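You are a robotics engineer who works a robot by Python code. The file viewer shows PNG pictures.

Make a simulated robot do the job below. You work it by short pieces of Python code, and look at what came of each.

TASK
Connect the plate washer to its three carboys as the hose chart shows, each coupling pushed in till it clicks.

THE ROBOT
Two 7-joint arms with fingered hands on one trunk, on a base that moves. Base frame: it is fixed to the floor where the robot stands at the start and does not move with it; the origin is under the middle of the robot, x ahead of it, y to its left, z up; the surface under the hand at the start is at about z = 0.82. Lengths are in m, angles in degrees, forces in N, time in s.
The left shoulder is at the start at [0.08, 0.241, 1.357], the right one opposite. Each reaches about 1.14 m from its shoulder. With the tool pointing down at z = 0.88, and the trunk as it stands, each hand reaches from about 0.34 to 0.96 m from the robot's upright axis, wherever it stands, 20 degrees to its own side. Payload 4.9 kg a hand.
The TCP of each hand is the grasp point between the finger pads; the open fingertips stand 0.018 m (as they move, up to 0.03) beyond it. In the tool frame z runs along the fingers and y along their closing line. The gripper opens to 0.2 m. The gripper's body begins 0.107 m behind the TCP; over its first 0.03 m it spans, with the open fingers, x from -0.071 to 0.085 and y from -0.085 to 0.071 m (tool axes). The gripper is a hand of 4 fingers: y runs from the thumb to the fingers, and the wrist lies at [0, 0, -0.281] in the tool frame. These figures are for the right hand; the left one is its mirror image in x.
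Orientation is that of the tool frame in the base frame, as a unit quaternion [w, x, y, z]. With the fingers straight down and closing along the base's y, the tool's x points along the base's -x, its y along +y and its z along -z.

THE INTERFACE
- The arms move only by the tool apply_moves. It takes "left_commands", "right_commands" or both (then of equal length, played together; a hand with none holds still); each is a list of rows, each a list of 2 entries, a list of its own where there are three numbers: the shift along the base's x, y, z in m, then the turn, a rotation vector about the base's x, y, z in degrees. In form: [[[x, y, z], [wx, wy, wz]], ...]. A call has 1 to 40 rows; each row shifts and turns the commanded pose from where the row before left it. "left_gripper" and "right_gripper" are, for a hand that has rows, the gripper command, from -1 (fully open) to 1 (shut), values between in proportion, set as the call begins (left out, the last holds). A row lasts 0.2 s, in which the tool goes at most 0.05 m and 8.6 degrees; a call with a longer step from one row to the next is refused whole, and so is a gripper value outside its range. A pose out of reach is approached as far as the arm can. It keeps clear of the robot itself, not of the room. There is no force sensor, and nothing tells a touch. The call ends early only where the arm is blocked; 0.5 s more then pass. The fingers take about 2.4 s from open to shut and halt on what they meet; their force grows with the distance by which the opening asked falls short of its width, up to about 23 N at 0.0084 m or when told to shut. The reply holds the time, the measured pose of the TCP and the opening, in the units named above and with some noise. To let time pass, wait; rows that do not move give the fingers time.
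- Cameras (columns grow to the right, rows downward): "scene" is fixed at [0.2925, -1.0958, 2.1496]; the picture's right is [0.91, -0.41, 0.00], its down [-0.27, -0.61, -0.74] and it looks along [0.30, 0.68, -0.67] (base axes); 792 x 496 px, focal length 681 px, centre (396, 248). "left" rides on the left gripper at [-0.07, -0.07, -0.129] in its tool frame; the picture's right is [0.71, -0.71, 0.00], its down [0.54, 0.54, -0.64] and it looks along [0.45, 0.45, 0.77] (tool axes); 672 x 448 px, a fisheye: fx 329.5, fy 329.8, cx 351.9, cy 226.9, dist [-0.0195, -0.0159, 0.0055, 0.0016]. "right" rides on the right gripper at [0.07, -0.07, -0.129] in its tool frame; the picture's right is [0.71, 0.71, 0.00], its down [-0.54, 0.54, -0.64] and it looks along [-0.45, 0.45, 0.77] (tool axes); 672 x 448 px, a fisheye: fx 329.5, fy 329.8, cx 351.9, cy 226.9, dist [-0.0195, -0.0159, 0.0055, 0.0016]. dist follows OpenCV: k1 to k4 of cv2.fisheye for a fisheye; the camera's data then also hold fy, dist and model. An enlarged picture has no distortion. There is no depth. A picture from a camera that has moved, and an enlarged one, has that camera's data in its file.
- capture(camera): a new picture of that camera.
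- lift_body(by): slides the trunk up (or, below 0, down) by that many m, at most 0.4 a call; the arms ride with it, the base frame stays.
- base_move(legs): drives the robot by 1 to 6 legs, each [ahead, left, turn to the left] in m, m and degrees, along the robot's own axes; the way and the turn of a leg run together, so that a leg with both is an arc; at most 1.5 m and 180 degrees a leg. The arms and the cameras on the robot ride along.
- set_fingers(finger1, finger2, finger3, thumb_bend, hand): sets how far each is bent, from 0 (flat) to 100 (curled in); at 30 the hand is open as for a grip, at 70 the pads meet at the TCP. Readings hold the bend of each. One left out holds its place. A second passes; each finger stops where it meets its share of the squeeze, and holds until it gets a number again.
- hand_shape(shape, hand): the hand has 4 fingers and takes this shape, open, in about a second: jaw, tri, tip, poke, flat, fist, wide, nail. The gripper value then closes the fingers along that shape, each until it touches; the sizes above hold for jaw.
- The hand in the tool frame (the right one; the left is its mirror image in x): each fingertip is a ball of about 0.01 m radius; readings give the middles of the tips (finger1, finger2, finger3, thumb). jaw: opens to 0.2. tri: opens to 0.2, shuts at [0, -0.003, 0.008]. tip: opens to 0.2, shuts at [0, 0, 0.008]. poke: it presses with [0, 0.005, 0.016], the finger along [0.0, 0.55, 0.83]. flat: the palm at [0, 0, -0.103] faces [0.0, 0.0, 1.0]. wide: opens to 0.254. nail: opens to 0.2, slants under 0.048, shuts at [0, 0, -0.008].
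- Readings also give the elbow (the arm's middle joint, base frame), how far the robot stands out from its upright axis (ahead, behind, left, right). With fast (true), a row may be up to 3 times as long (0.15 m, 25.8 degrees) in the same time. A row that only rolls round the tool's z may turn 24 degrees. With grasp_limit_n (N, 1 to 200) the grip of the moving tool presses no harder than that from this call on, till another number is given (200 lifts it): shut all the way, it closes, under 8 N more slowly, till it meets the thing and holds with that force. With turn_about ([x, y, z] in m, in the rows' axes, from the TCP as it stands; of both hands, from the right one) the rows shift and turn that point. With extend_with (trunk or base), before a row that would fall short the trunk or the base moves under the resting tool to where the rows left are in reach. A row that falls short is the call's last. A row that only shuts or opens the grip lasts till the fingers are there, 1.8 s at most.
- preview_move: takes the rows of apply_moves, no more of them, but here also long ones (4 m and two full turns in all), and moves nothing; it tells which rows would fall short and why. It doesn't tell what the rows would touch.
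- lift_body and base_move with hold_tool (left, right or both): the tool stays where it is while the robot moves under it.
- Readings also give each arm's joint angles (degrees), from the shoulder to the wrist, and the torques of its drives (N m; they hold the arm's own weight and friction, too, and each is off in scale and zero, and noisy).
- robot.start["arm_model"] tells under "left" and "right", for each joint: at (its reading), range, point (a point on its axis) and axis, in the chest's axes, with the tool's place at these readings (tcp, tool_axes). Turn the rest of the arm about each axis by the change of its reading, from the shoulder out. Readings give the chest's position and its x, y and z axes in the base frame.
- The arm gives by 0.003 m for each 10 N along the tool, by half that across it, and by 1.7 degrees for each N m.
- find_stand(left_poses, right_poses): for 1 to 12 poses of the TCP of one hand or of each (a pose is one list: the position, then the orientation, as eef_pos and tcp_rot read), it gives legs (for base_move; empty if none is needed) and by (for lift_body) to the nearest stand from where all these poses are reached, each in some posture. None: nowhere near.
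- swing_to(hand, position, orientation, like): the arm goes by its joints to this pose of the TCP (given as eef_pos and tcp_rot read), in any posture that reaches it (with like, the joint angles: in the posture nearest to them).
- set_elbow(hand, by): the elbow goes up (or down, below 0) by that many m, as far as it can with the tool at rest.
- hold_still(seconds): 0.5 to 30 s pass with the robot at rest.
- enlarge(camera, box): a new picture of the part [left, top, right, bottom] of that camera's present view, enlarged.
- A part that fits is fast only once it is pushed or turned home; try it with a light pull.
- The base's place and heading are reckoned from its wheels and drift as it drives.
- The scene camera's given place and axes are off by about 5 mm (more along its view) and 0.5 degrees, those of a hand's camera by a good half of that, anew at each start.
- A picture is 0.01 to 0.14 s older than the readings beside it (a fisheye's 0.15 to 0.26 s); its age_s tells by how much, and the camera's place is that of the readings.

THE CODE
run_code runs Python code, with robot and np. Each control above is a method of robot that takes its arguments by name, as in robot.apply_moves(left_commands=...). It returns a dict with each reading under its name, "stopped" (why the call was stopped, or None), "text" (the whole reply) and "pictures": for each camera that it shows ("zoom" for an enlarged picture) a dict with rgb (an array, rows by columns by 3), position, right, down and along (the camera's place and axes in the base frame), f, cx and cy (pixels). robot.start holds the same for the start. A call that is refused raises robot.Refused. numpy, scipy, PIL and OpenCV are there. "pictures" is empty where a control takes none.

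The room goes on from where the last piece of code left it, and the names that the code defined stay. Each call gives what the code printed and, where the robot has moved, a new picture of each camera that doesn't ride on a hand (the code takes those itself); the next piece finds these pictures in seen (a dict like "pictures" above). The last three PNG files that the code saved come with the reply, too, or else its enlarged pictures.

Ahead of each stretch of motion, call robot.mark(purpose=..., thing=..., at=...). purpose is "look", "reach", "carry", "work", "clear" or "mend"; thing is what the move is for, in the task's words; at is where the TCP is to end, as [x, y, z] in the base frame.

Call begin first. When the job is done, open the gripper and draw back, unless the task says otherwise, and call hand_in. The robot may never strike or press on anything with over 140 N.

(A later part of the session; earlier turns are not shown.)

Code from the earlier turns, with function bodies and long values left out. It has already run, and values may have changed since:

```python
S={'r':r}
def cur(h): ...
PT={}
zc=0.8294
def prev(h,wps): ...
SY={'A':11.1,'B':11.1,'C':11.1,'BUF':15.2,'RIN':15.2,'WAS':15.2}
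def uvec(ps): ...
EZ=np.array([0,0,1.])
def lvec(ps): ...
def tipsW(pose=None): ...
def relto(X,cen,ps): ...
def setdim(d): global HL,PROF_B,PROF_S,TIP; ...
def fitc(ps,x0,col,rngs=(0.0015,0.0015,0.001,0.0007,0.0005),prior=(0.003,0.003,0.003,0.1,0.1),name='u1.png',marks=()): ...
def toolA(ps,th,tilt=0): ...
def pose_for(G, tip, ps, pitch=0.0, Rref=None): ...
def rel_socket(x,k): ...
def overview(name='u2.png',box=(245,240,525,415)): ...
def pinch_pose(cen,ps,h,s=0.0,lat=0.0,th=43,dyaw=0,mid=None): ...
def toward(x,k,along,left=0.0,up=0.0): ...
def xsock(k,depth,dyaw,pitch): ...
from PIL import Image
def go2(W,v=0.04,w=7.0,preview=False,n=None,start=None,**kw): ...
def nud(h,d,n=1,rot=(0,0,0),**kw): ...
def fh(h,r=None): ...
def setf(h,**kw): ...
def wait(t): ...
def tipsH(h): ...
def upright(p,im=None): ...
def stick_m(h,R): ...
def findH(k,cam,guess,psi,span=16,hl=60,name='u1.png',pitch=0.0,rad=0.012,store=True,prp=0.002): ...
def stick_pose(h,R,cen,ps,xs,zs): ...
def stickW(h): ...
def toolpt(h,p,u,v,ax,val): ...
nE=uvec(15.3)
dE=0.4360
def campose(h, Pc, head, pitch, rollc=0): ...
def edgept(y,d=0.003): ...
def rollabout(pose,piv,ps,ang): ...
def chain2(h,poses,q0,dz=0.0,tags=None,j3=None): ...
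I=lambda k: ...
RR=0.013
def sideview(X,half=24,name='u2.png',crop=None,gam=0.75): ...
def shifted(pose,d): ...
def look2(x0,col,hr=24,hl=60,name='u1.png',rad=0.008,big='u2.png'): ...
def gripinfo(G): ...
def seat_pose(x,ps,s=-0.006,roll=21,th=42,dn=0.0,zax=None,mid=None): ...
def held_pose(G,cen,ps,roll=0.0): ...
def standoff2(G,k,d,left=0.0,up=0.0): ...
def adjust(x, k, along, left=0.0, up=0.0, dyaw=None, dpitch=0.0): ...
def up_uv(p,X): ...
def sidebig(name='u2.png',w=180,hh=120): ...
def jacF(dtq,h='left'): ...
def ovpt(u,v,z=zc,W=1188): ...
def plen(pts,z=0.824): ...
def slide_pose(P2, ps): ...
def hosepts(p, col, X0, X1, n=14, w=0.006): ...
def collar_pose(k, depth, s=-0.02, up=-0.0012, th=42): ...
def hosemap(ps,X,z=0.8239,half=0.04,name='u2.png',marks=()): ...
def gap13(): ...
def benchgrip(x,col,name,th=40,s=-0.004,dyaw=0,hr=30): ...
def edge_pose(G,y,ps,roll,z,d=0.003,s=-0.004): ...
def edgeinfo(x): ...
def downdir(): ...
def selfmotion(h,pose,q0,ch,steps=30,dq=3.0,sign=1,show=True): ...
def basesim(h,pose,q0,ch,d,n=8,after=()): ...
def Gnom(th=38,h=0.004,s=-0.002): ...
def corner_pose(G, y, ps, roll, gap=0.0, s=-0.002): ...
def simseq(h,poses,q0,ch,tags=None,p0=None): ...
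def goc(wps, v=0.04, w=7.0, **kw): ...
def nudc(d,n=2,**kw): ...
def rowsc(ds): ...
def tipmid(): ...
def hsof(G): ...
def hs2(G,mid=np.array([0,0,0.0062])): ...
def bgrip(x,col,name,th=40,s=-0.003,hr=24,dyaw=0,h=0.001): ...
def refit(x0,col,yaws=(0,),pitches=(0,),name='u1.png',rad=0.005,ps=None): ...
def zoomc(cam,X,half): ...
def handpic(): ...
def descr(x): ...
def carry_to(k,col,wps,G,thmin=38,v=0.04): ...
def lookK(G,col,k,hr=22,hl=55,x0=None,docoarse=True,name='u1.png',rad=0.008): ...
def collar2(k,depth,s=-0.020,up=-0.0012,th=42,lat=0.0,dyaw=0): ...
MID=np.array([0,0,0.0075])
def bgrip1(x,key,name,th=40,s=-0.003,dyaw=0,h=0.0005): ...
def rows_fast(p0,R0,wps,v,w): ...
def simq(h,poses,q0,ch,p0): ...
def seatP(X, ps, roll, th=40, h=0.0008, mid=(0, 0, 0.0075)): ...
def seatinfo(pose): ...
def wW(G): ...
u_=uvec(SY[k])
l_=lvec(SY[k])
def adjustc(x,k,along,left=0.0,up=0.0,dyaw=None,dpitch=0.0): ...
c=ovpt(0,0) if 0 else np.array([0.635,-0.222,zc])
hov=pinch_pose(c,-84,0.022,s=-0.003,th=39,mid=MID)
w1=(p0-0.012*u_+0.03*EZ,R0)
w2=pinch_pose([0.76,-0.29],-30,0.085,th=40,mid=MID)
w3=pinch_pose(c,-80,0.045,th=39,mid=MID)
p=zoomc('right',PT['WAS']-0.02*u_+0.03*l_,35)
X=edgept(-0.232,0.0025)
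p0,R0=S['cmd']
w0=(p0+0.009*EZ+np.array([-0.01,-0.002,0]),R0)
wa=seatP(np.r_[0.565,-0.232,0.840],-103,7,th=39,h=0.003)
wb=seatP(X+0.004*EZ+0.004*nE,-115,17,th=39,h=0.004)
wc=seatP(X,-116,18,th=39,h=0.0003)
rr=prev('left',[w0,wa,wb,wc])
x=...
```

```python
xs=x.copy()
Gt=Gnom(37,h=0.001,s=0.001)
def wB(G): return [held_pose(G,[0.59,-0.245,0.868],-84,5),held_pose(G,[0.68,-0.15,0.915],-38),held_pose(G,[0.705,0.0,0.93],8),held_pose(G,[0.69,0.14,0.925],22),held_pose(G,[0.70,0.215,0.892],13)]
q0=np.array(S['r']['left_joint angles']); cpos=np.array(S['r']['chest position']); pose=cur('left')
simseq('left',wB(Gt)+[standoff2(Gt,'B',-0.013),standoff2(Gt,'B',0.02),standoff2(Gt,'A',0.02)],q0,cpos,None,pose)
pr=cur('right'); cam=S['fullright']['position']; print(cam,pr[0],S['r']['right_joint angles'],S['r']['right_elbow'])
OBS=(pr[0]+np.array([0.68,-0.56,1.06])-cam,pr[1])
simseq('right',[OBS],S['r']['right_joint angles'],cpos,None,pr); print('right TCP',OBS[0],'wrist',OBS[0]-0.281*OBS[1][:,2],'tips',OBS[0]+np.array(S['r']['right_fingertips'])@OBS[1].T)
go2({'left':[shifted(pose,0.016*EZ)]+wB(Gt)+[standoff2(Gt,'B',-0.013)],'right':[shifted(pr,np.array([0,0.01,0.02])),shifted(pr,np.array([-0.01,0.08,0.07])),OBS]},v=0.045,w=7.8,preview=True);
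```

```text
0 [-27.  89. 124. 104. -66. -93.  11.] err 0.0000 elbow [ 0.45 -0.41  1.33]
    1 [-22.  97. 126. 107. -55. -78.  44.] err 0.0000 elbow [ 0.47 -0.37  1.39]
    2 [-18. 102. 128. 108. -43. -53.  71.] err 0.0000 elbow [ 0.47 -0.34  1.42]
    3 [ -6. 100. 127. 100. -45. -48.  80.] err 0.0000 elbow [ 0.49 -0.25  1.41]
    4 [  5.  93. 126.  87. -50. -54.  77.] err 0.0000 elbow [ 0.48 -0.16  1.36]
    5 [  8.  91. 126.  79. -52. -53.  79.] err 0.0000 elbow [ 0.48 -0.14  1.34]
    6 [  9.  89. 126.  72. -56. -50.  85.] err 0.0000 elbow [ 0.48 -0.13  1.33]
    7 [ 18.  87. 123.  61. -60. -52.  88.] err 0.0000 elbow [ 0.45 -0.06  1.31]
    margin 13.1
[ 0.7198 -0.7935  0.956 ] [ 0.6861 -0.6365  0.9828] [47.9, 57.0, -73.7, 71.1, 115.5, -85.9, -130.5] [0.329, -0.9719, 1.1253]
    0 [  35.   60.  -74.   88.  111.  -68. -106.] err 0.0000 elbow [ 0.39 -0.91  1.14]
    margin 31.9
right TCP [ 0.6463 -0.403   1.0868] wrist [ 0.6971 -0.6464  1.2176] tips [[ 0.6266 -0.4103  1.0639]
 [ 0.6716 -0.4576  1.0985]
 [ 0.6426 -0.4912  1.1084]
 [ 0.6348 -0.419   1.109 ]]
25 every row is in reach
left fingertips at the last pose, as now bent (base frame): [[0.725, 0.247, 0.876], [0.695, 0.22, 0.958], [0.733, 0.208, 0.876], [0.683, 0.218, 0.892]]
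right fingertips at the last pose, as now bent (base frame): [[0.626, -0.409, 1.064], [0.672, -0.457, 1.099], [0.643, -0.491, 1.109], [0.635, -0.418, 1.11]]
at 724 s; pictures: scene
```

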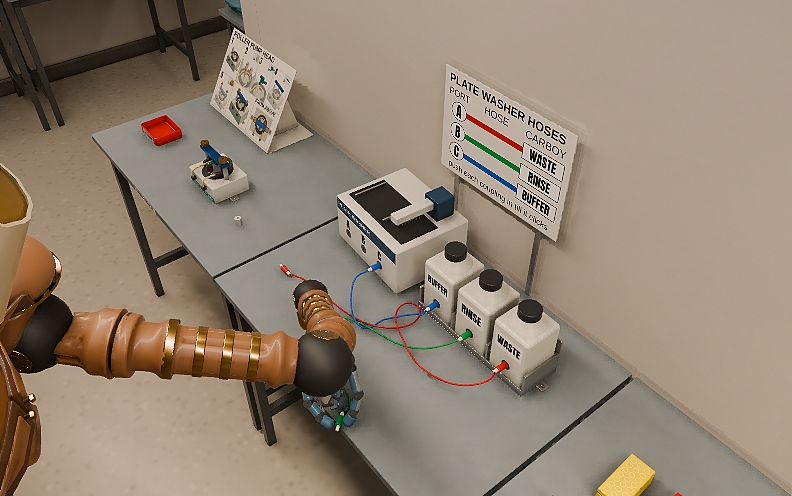

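```python
OBS=(pr[0]+np.array([0.69,-0.46,1.045])-cam,pr[1])
nudc(0.0008*EZ,1)
setf('left',finger1=90,finger3=90)
x0=xs.copy(); x0[:3]-=0.002*lvec(-120); x0[3]=np.radians(-121)
x,G=look2(x0,'g',hr=20,hl=55,big=None,rad=0.005); h_=hs2(G); q=edgeinfo(x)
hav=h_-(S['lp'][0][2]-cur('left')[0][2])/2; print('h averaged',hav)
def so_for(G,k,thmin=38,left=0.001):
    th=np.degrees(np.arctan2(G[1][2],-G[1][1])); so=standoff2(G,k,-0.013,left)
    if th<thmin: so=pose_for(G,PT[k]-0.013*uvec(SY[k])+left*lvec(SY[k]),SY[k],pitch=thmin-th,Rref=toolA(SY[k],thmin))
    return so
if -0.0003<hav<0.0016 and 0.027<gap13()<0.032:
    p0,R0=S['lp']; so=so_for(G,'B'); k='B'
    robot.mark(purpose='carry',thing='green coupling to port B',at=so[0].tolist())
    go2({'left':[(p0+0.016*EZ+0.001*nE,R0)]+wB(G)+[so],'right':[shifted(pr,np.array([0,0.01,0.02])),shifted(pr,np.array([-0.01,0.10,0.07])),OBS]},v=0.047,w=8.0,start={'left':S['lp']}); S['cmd']=so
    fh('left'); print(S['r']['left_joint angles'])
    x,G=lookK(G,'g','B',hr=20,hl=55,rad=0.009); hs2(G); sidebig(w=240,hh=160)
```

```text
left 726.4 [69.0, 100.0, 69.0, 92.0] [[-15.0, 1.1, 6.0], [1.0, -21.4, -78.7], [15.2, 0.8, 6.4], [-0.1, 27.7, -32.7]] gap13 30.2
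coarse shift [-0.8  2.3  2.5] [0.0003, 0.0003]
edge pts [[50, 34], [190, 126]] med 0.04 scale [1.003 1.002] off [ 0.4  0.1 -0.4  0. ]
centre [ 0.5186 -0.2303  0.83  ] yaw -119.4 pitch 3.8 | tool: centre [-0.1  1.6  4.4] axis [ 0.038 -0.826  0.563] | pic-reading [-0.5  0.9 -0.6]
pinch: s 1.6  above axis -1.1  side -0.1 | theta_rel 34.3 yaw_rel -2.2 gap 30.2
   with nominal tips: h -0.6 s 2.4
axis at pinch: inside edge 2.0 height 0.7 | tips inside [13.7 -8.2] heights [ 4.9 76.1 -4.5 13. ]
h averaged -0.00028912727218573383
left 732.6 [69.0, 100.0, 69.0, 93.0] [[-15.0, 1.1, 6.0], [1.0, -21.4, -78.7], [15.2, 0.8, 6.4], [-0.1, 27.7, -32.7]] gap13 30.2
[6.2, 90.2, 125.2, 80.7, -49.1, -52.7, 79.1]
r ring B shift mm [ 0.6 -2.4] scale% -1.2 score 0.91
l ring B shift mm [-0.9 -2.6] scale% 1.4 score 0.86
coarse shift [ 0.6 -5.2 -4.1] [0.0005, 0.0005]
edge pts [[19, 6], [211, 152]] med 0.03 scale [0.997 1.04 ] off [-0.1 -0.2  0.   0. ]
centre [0.7286 0.2221 0.8691] yaw 12.8 pitch 2.7 | tool: centre [4.9 5.3 9.2] axis [ 0.006 -0.817  0.577] | pic-reading [0.1 0.1 1.2]
pinch: s 1.8  above axis 4.9  side 4.8 | theta_rel 35.3 yaw_rel -0.3 gap 30.2
TIP vs B along -11.5 left -4.8 up -6.0 | dyaw 1.7 pitch 2.7
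   with nominal tips: h 5.5 s 2.6
at 734 s; pictures: scene, u1.png, u2.png
```

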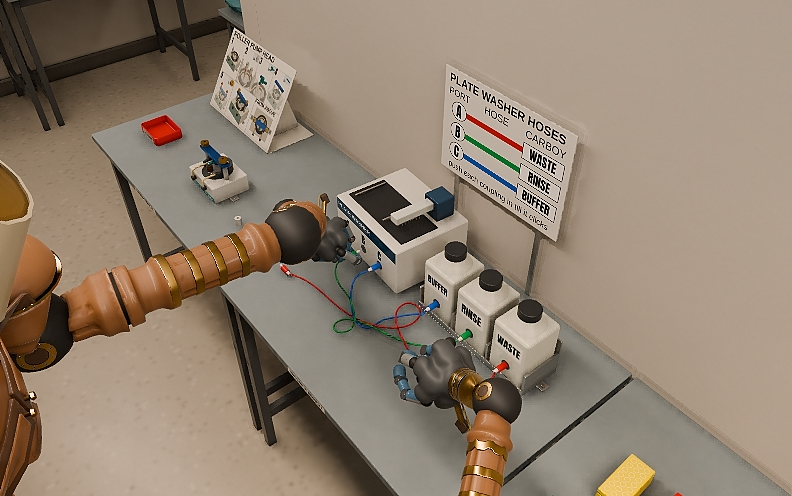

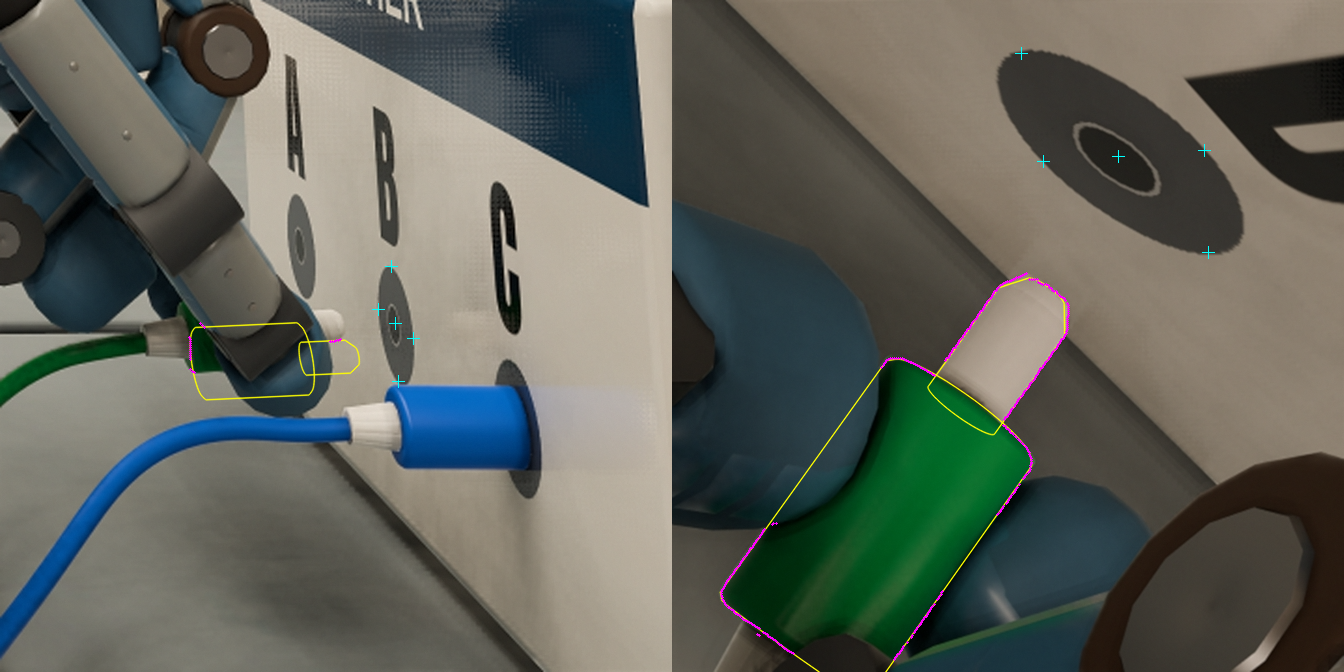

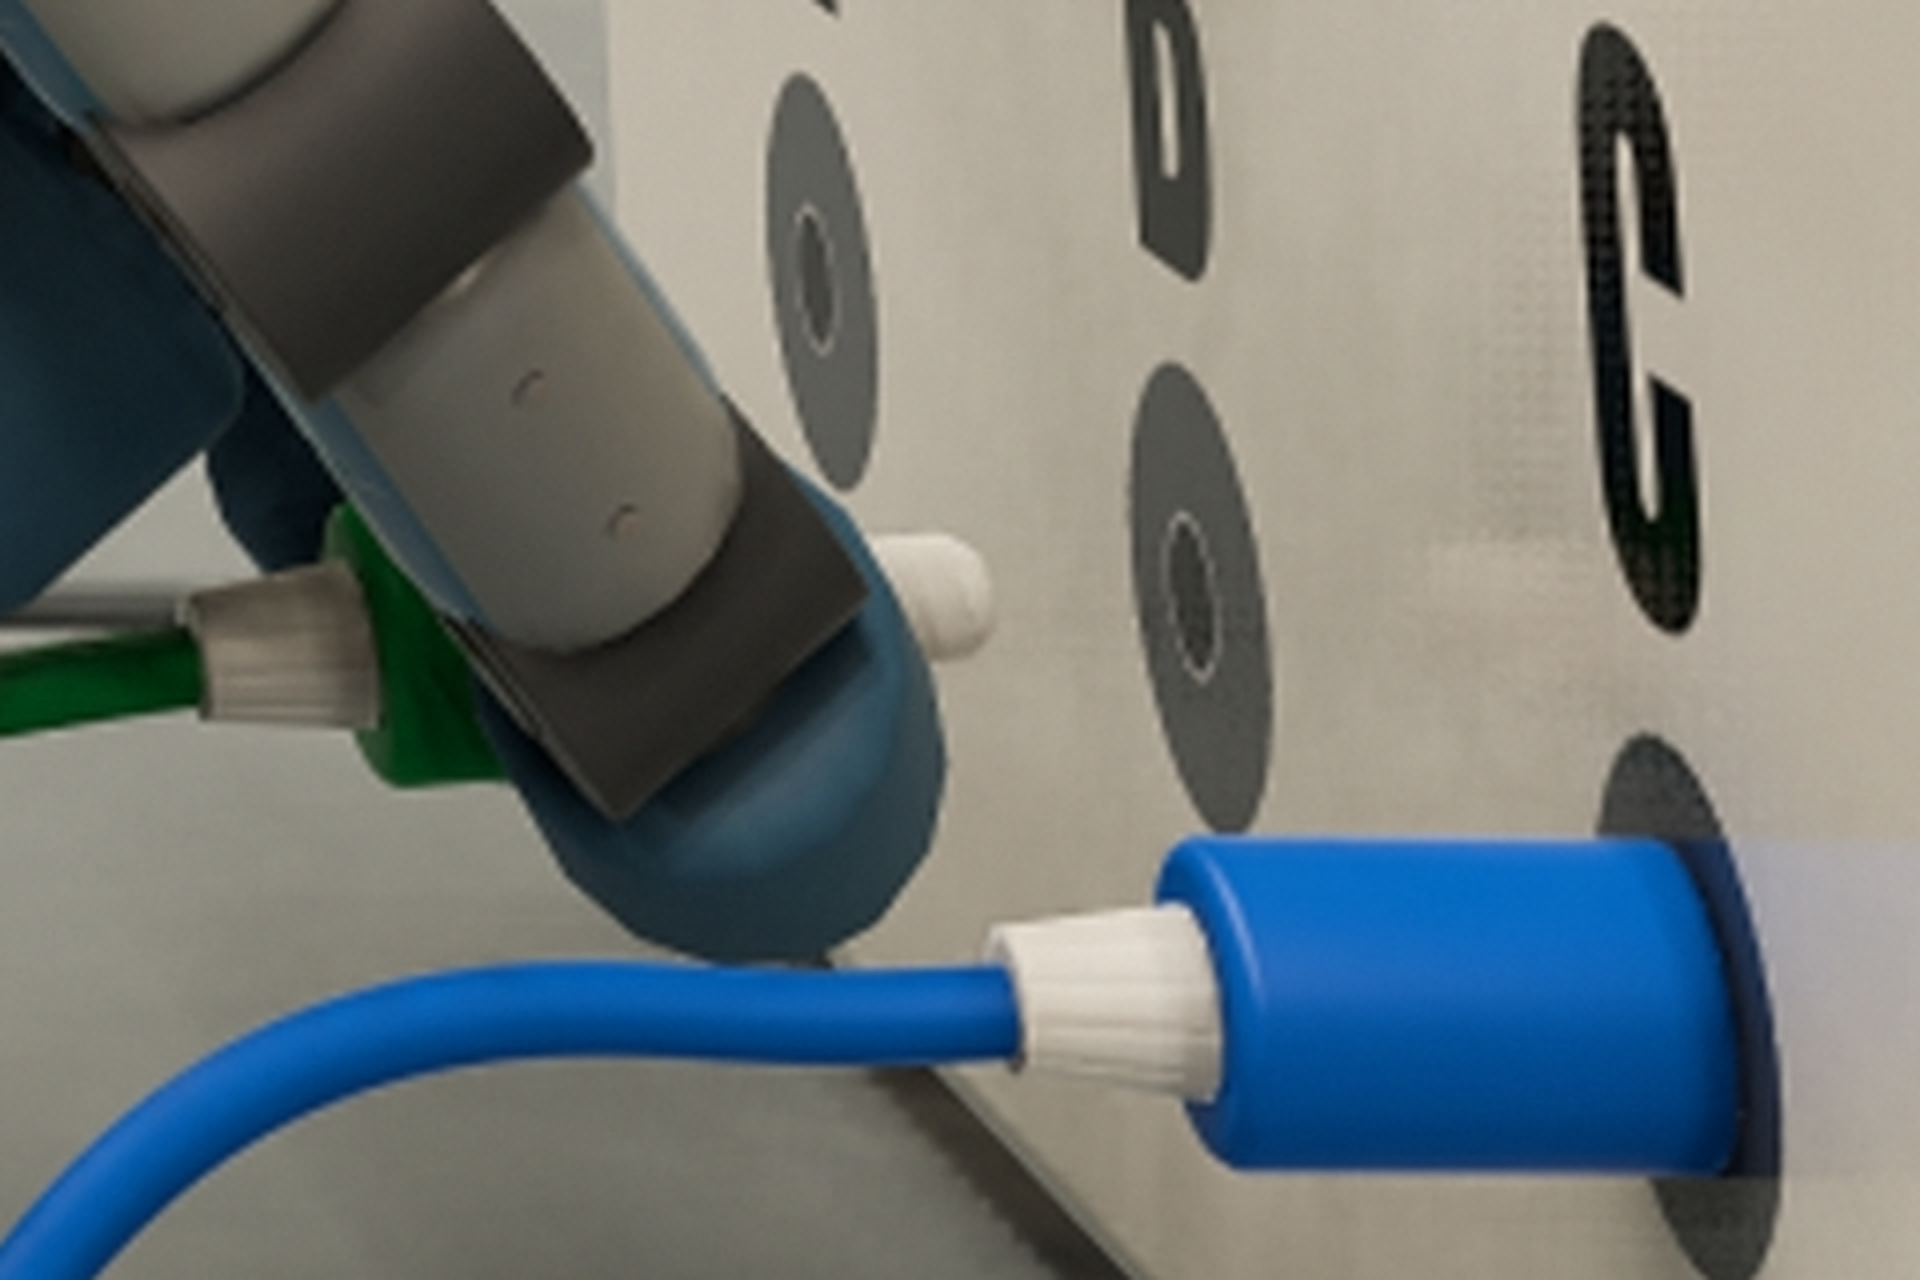

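```python
k='B'; u_=uvec(SY[k]); l_=lvec(SY[k])
ps=S['ps']; d=ps[1]['position']-x[:3]; x0=x.copy(); x0[:3]+=d*0.0062/d[2]
mk=[PT[k]]+[PT[k]+RR*v for v in (EZ,-EZ,l_,-l_)]
x=fitc(ps,x0,'g',marks=mk,name='u1.png'); G=descr(x); gripinfo(G); d=rel_socket(x,k); h_=hs2(G)
if abs(d[2])<2.5 and abs(d[1])<4 and abs(h_)<0.003:
    ps_,xn=adjustc(x,k,-0.002,0.0,0.0)
    robot.mark(purpose='work',thing='green coupling into port B',at=(ps_[0]+0.01*u_).tolist())
    goc([ps_],v=0.007,w=3); tq0=np.array(S['r']['left_joint torques']); fh('left')
    x,G=lookK(G,'g',k,x0=xn,hr=20,hl=50,docoarse=False,name='u2.png'); hs2(G)
```

```text
edge pts [[31, 27], [208, 157]] med 0.02 scale [0.958 1.007] off [-0.1 -0.  -0.   0.1]
centre [0.7264 0.2243 0.8745] yaw 14.0 pitch 5.2 | tool: centre [2.3 3.3 4. ] axis [-0.015 -0.841  0.542] | pic-reading [0.1 0.1 1.2]
pinch: s 3.2  above axis -0.6  side 2.1 | theta_rel 32.8 yaw_rel 0.8 gap 30.2
TIP vs B along -13.3 left -1.8 up 0.4 | dyaw 2.9 pitch 5.2
   with nominal tips: h -0.1 s 4.0
left 735.4 [69.0, 100.0, 69.0, 93.0] [[-15.0, 1.1, 6.0], [0.4, -22.4, -78.6], [15.2, 0.8, 6.4], [-0.1, 27.7, -32.7]] gap13 30.2
r ring B shift mm [ 0.6 -2.4] scale% -1.1 score 0.77
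l ring B shift mm [-1.5 -2.4] scale% 0.2 score 0.69
edge pts [[20, 19], [223, 158]] med 0.02 scale [1.004 0.997] off [ 0.  0.  0. -0.]
centre [0.7369 0.2299 0.8747] yaw 12.0 pitch 4.7 | tool: centre [1.8 2.1 1.8] axis [-0.026 -0.838  0.545] | pic-reading [ 0.6 -0.6 -1. ]
pinch: s 3.4  above axis -3.0  side 1.6 | theta_rel 33.0 yaw_rel 1.5 gap 30.2
TIP vs B along -1.9 left 0.8 up 0.4 | dyaw 0.9 pitch 4.7
   with nominal tips: h -2.5 s 4.2
at 740 s; pictures: scene, u1.png, u2.png
```

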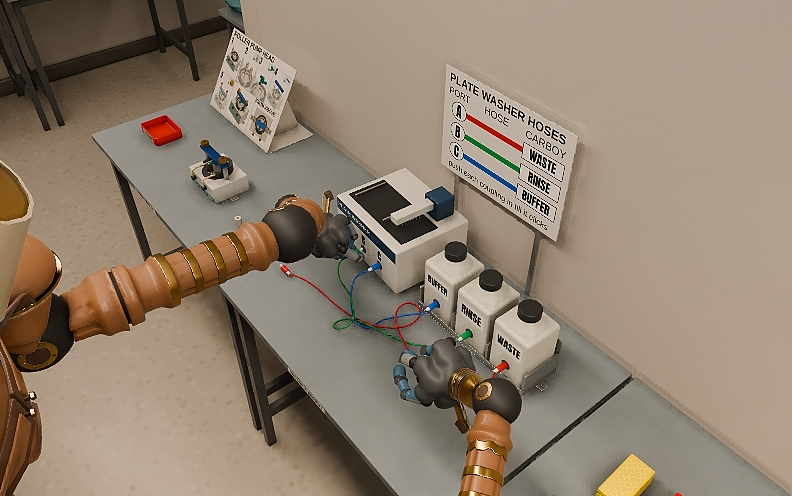

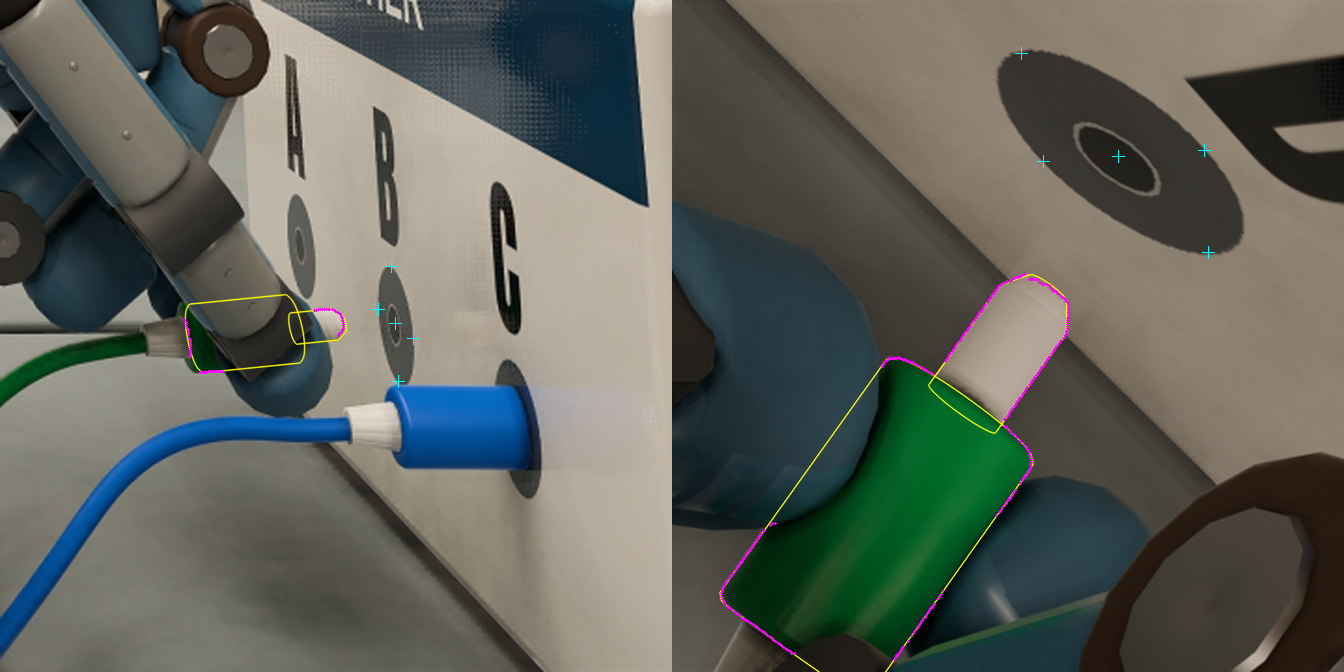

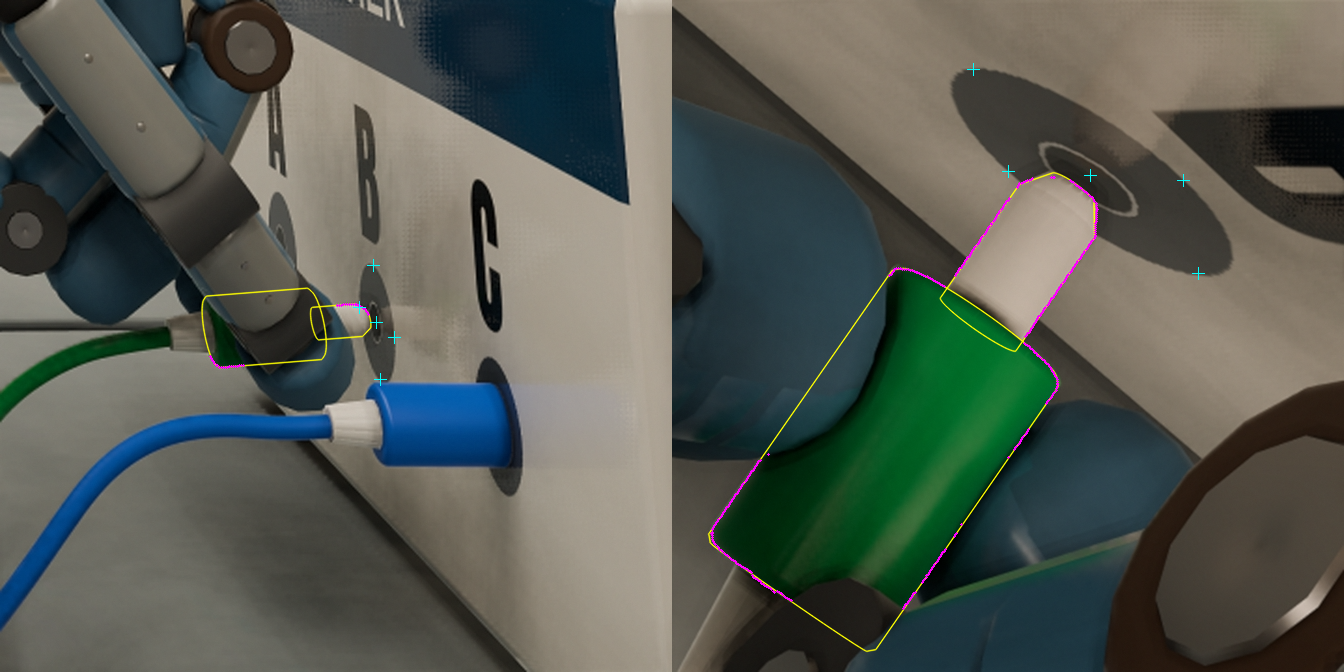

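```python
d1=toward(x,k,-0.0005,0,-0.0002); rowsc([(d1,1),(0.0045*u_,2)])
F=jacF(np.array(S['r']['left_joint torques'])-tq0); fh('left'); print(F)
if F@u_<3.5:
    rowsc([(0.0015*u_+0.0008*EZ,1),(0.002*u_+0.0022*EZ,2),(0.0075*u_+0.0016*EZ,4)])
    fh('left'); print(jacF(np.array(S['r']['left_joint torques'])-tq0))
    x,G=lookK(G,'g',k,x0=xsock(k,0.0075,0,1.5),hr=20,hl=50,docoarse=False); hs2(G)
else:
    x,G=lookK(G,'g',k,x0=xsock(k,0.002,0,4),hr=20,hl=50,docoarse=False); hs2(G)
sidebig(w=240,hh=160)
```

```text
left 744.1 [69.0, 100.0, 69.0, 94.0] [[-15.1, 0.8, 5.3], [0.4, -22.4, -78.6], [15.2, 0.8, 6.4], [-0.1, 27.7, -32.7]] gap13 30.3
[1.605  1.3832 0.223 ]
left 746.0 [70.0, 100.0, 69.0, 94.0] [[-14.2, 3.9, 4.1], [0.4, -22.4, -78.6], [15.2, 4.2, 5.6], [-0.1, 27.7, -32.7]] gap13 29.4
[ 9.4716  3.4772 -0.2206]
r ring B shift mm [ 0.6 -2.4] scale% 0.4 score 0.43
l ring B shift mm [-0.5 -3.6] scale% 2.4 score 0.39
edge pts [[25, 0], [227, 29]] med 0.02 scale [1.012 0.994] off [ 0.3 -0.1  0.3 -0.2]
centre [0.747  0.2316 0.8756] yaw 9.7 pitch 0.0 | tool: centre [2.2 6.7 1.9] axis [ 0.015 -0.794  0.608] | pic-reading [ 0.4 -0.   0.6]
pinch: s 3.9  above axis -0.7  side 1.7 | theta_rel 37.4 yaw_rel -0.8 gap 29.4
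TIP vs B along 8.5 left -0.5 up -0.7 | dyaw -1.4 pitch 0.0
   with nominal tips: h 0.7 s 7.9
at 746 s; pictures: scene, u1.png, u2.png
```

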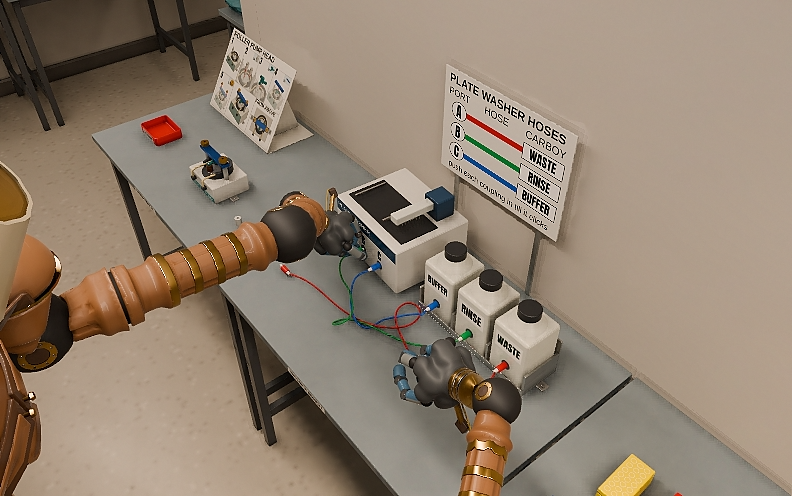

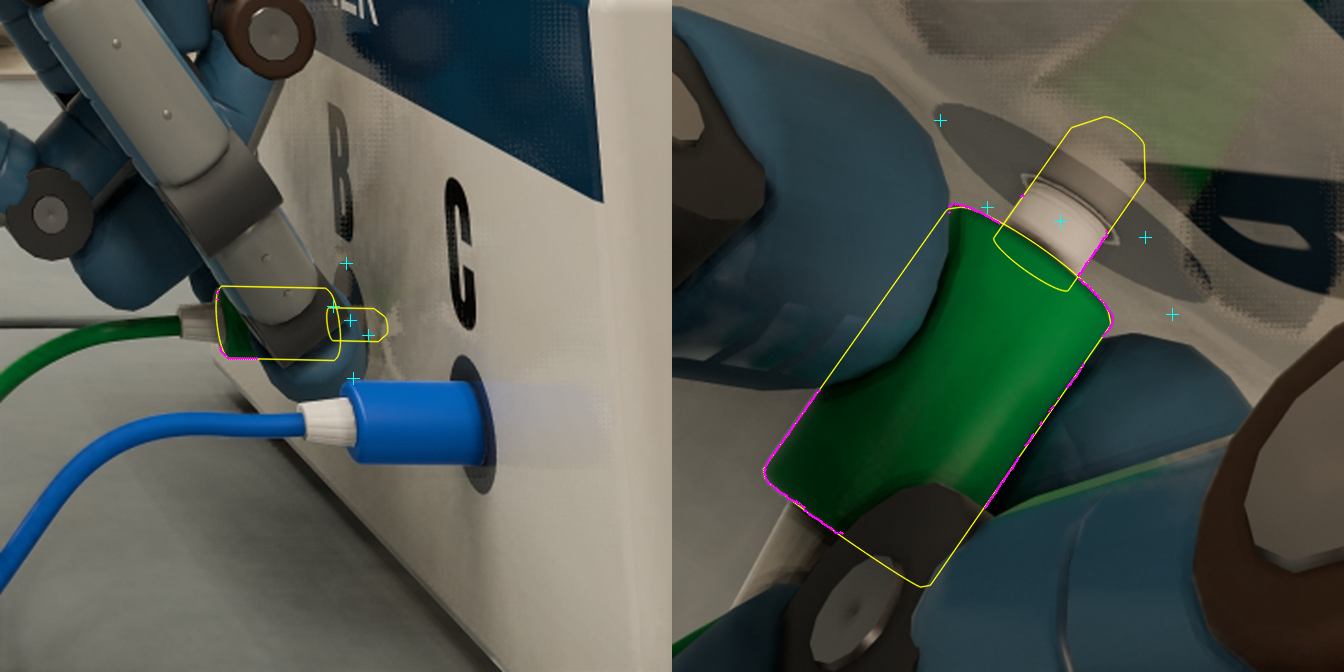

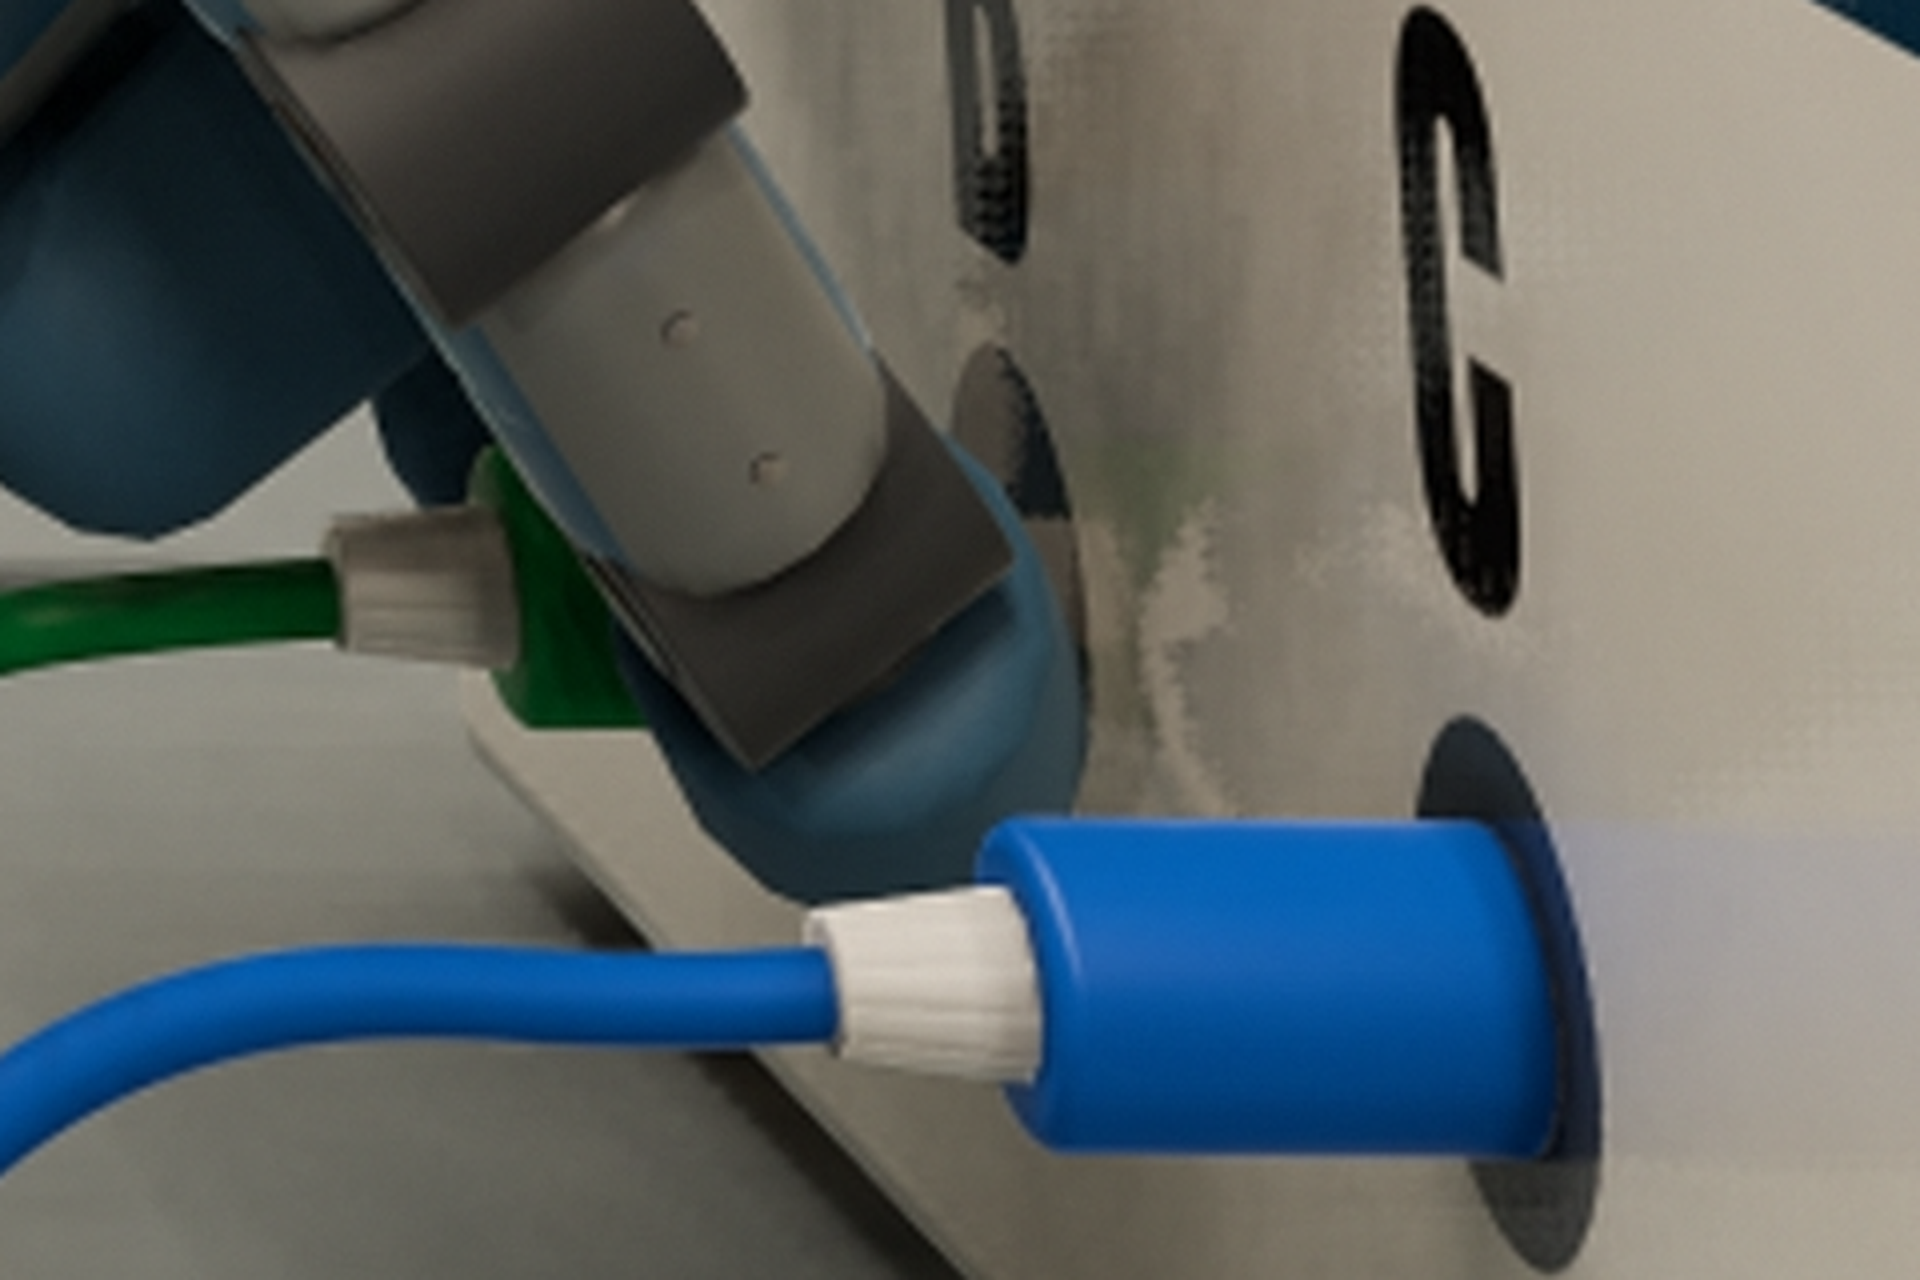

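```python
rowsc([(-0.006*u_-0.001*EZ-0.0004*l_,2)])
print(jacF(np.array(S['r']['left_joint torques'])-tq0))
robot.mark(purpose='reach',thing='collar of the green coupling in port B',at=collar2(k,0.008)[0].tolist())
setf('left',finger1=66.3,finger3=66.3)
T=relto(tipsW(),PT[k]+(0.008-TIP)*u_,SY[k]); print(T)
S['cmd']=cur('left'); cp=collar2(k,0.008,s=-0.0195,up=-0.002,lat=(T[0,1]+T[2,1])/2000)
goc([cp],v=0.007,w=3)
print(relto(tipsW(),PT[k]+(0.008-TIP)*u_,SY[k]),S['r']['left_joint angles'])
x,G=lookK(G,'g',k,x0=xsock(k,0.008,0,0),hr=20,hl=50,docoarse=False)
overview('u2.png',box=(290,250,450,350))
```

```text
[2.768  1.2961 0.8614]
left 748.2 [66.0, 100.0, 66.0, 93.0] [[-19.9, 0.2, 8.8], [0.4, -22.4, -78.6], [19.5, 0.3, 7.6], [-0.3, 27.8, -33.8]] gap13 39.4
[[  7.4  21.8  -3. ]
 [-28.    1.8  80.1]
 [  6.2 -17.6  -2.1]
 [-40.6   2.7  14.1]]
[[-20.1  23.1  -1.7]
 [-62.3   2.5  78. ]
 [-21.  -16.3  -1.1]
 [-69.2   3.4  11.1]] [6.9, 89.7, 125.7, 82.9, -42.5, -56.8, 71.5]
r ring B shift mm [ 0.5 -2.2] scale% -1.5 score 0.76
l ring B shift mm [-0.7 -2.4] scale% 0.9 score 0.68
edge pts [[98, 16], [393, 15]] med 0.03 scale [0.997 0.998] off [ 0.1 -0.1  0.1 -0.1]
centre [0.746  0.2309 0.8764] yaw 12.0 pitch -0.4 | tool: centre [  1.3 -14.9  20.7] axis [-0.016 -0.735  0.678] | pic-reading [ 0.8 -2.1  0.5]
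pinch: s -19.6  above axis -1.1  side 1.8 | theta_rel 42.7 yaw_rel 0.9 gap 39.4
TIP vs B along 7.4 left 0.0 up -0.1 | dyaw 0.9 pitch -0.4
at 750 s; pictures: scene, u1.png, u2.png
```

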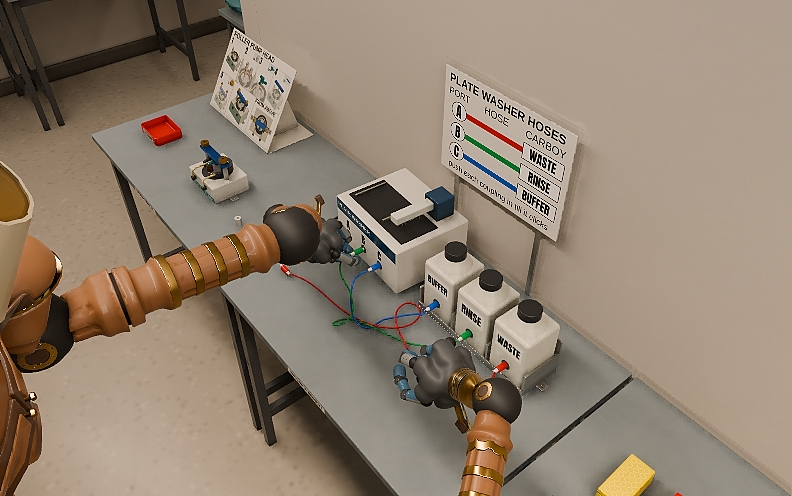

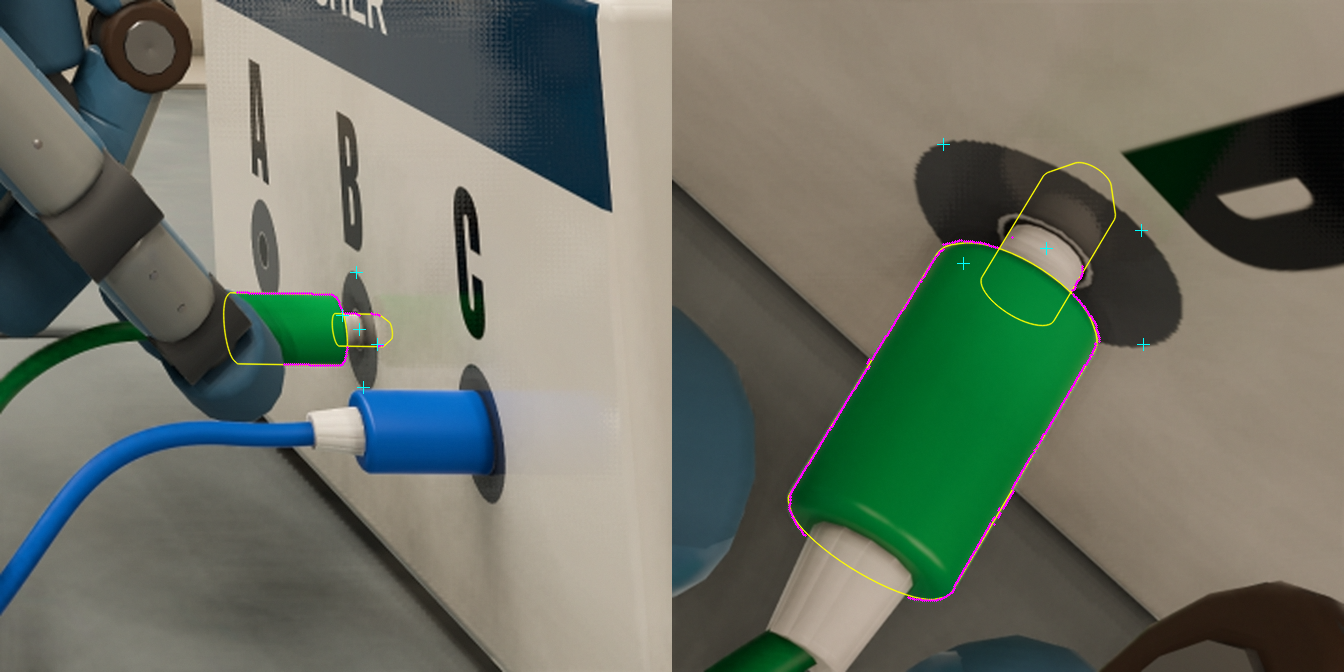

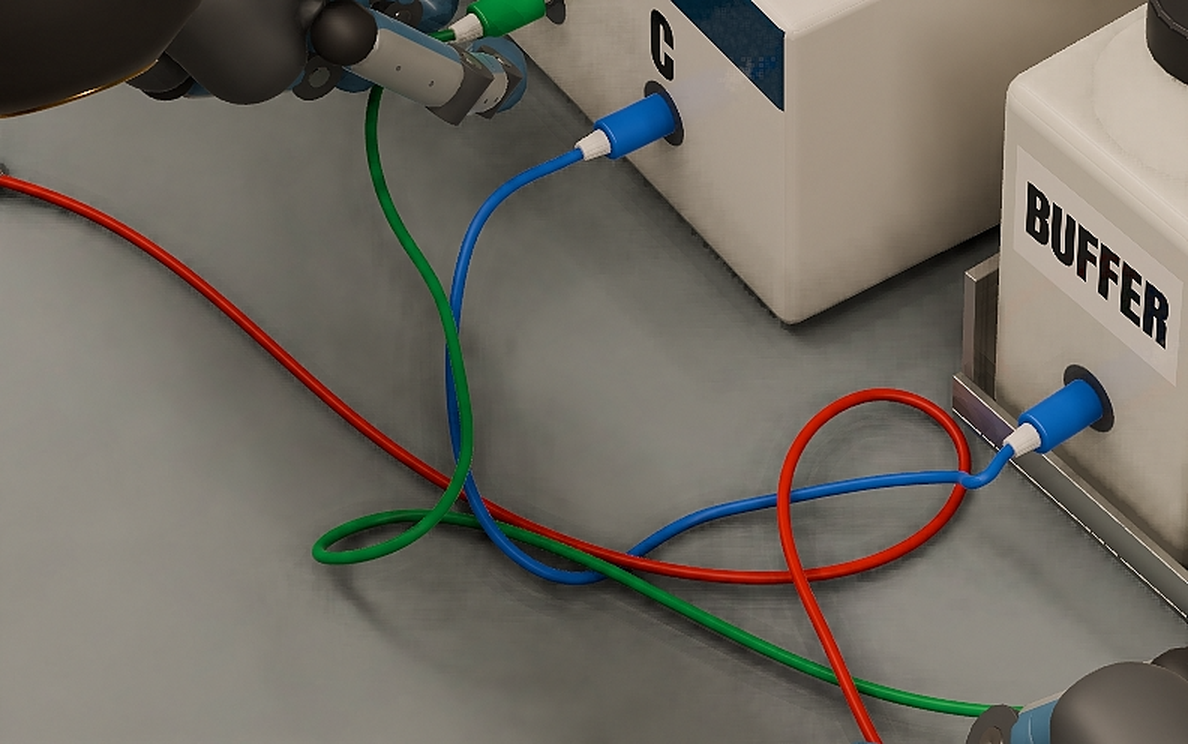

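```python
nudc(-0.0012*EZ+0.0008*u_-0.0012*l_,1)
tq0=np.array(S['r']['left_joint torques'])
setf('left',finger1=90,finger3=90)
print(relto(tipsW(),PT[k]+(0.008-TIP)*u_,SY[k])[[0,2]],jacF(np.array(S['r']['left_joint torques'])-tq0))
robot.mark(purpose='work',thing='green coupling into port B',at=(cur('left')[0]+0.008*u_).tolist())
rowsc([(0.010*u_+0.0016*EZ,4),(0.0095*u_+0.0022*EZ,4)])
fh('left'); print(relto(tipsW(),PT[k]+(0.008-TIP)*u_,SY[k])[[0,2]],jacF(np.array(S['r']['left_joint torques'])-tq0),S['r']['left_joint angles'])
x,G=lookK(G,'g',k,x0=xsock(k,0.012,0,0),hr=20,hl=50,docoarse=False); sidebig()
```

```text
left 752.0 [71.0, 100.0, 71.0, 94.0] [[-10.5, 0.1, 3.8], [0.8, -21.5, -79.0], [11.5, 0.6, 4.4], [-0.5, 28.0, -32.9]] gap13 22.0
[[-22.   11.7   0.1]
 [-21.9 -10.3  -0.8]] [-2.1978 -0.8827  1.2195]
left 754.1 [71.0, 100.0, 71.0, 93.0] [[-11.3, 5.8, 2.7], [0.8, -21.5, -79.0], [11.2, 6.0, 2.5], [-0.5, 28.0, -32.9]] gap13 22.5
[[-14.5  14.    0.4]
 [-14.8  -8.5   0.3]] [13.65    3.2662  0.9679] [7.3, 89.3, 125.3, 80.0, -44.2, -55.1, 74.2]
r ring B shift mm [ 0.5 -2. ] scale% 0.6 score 0.65
l ring B shift mm [-0.8 -3.4] scale% 0.9 score 0.49
edge pts [[98, 0], [357, 0]] med 0.04 scale [0.998 0.996] off [ 0.2 -0.1  0.2 -0.2]
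centre [0.7534 0.233  0.877 ] yaw 10.4 pitch -1.3 | tool: centre [ 2.6 -9.4 16.7] axis [ 0.013 -0.728  0.686] | pic-reading [0.9 0.4 0.5]
pinch: s -20.8  above axis -0.2  side 2.4 | theta_rel 43.3 yaw_rel -0.7 gap 22.5
TIP vs B along 15.0 left -0.0 up 0.0 | dyaw -0.7 pitch -1.3
at 754 s; pictures: scene, u1.png, u2.png
```

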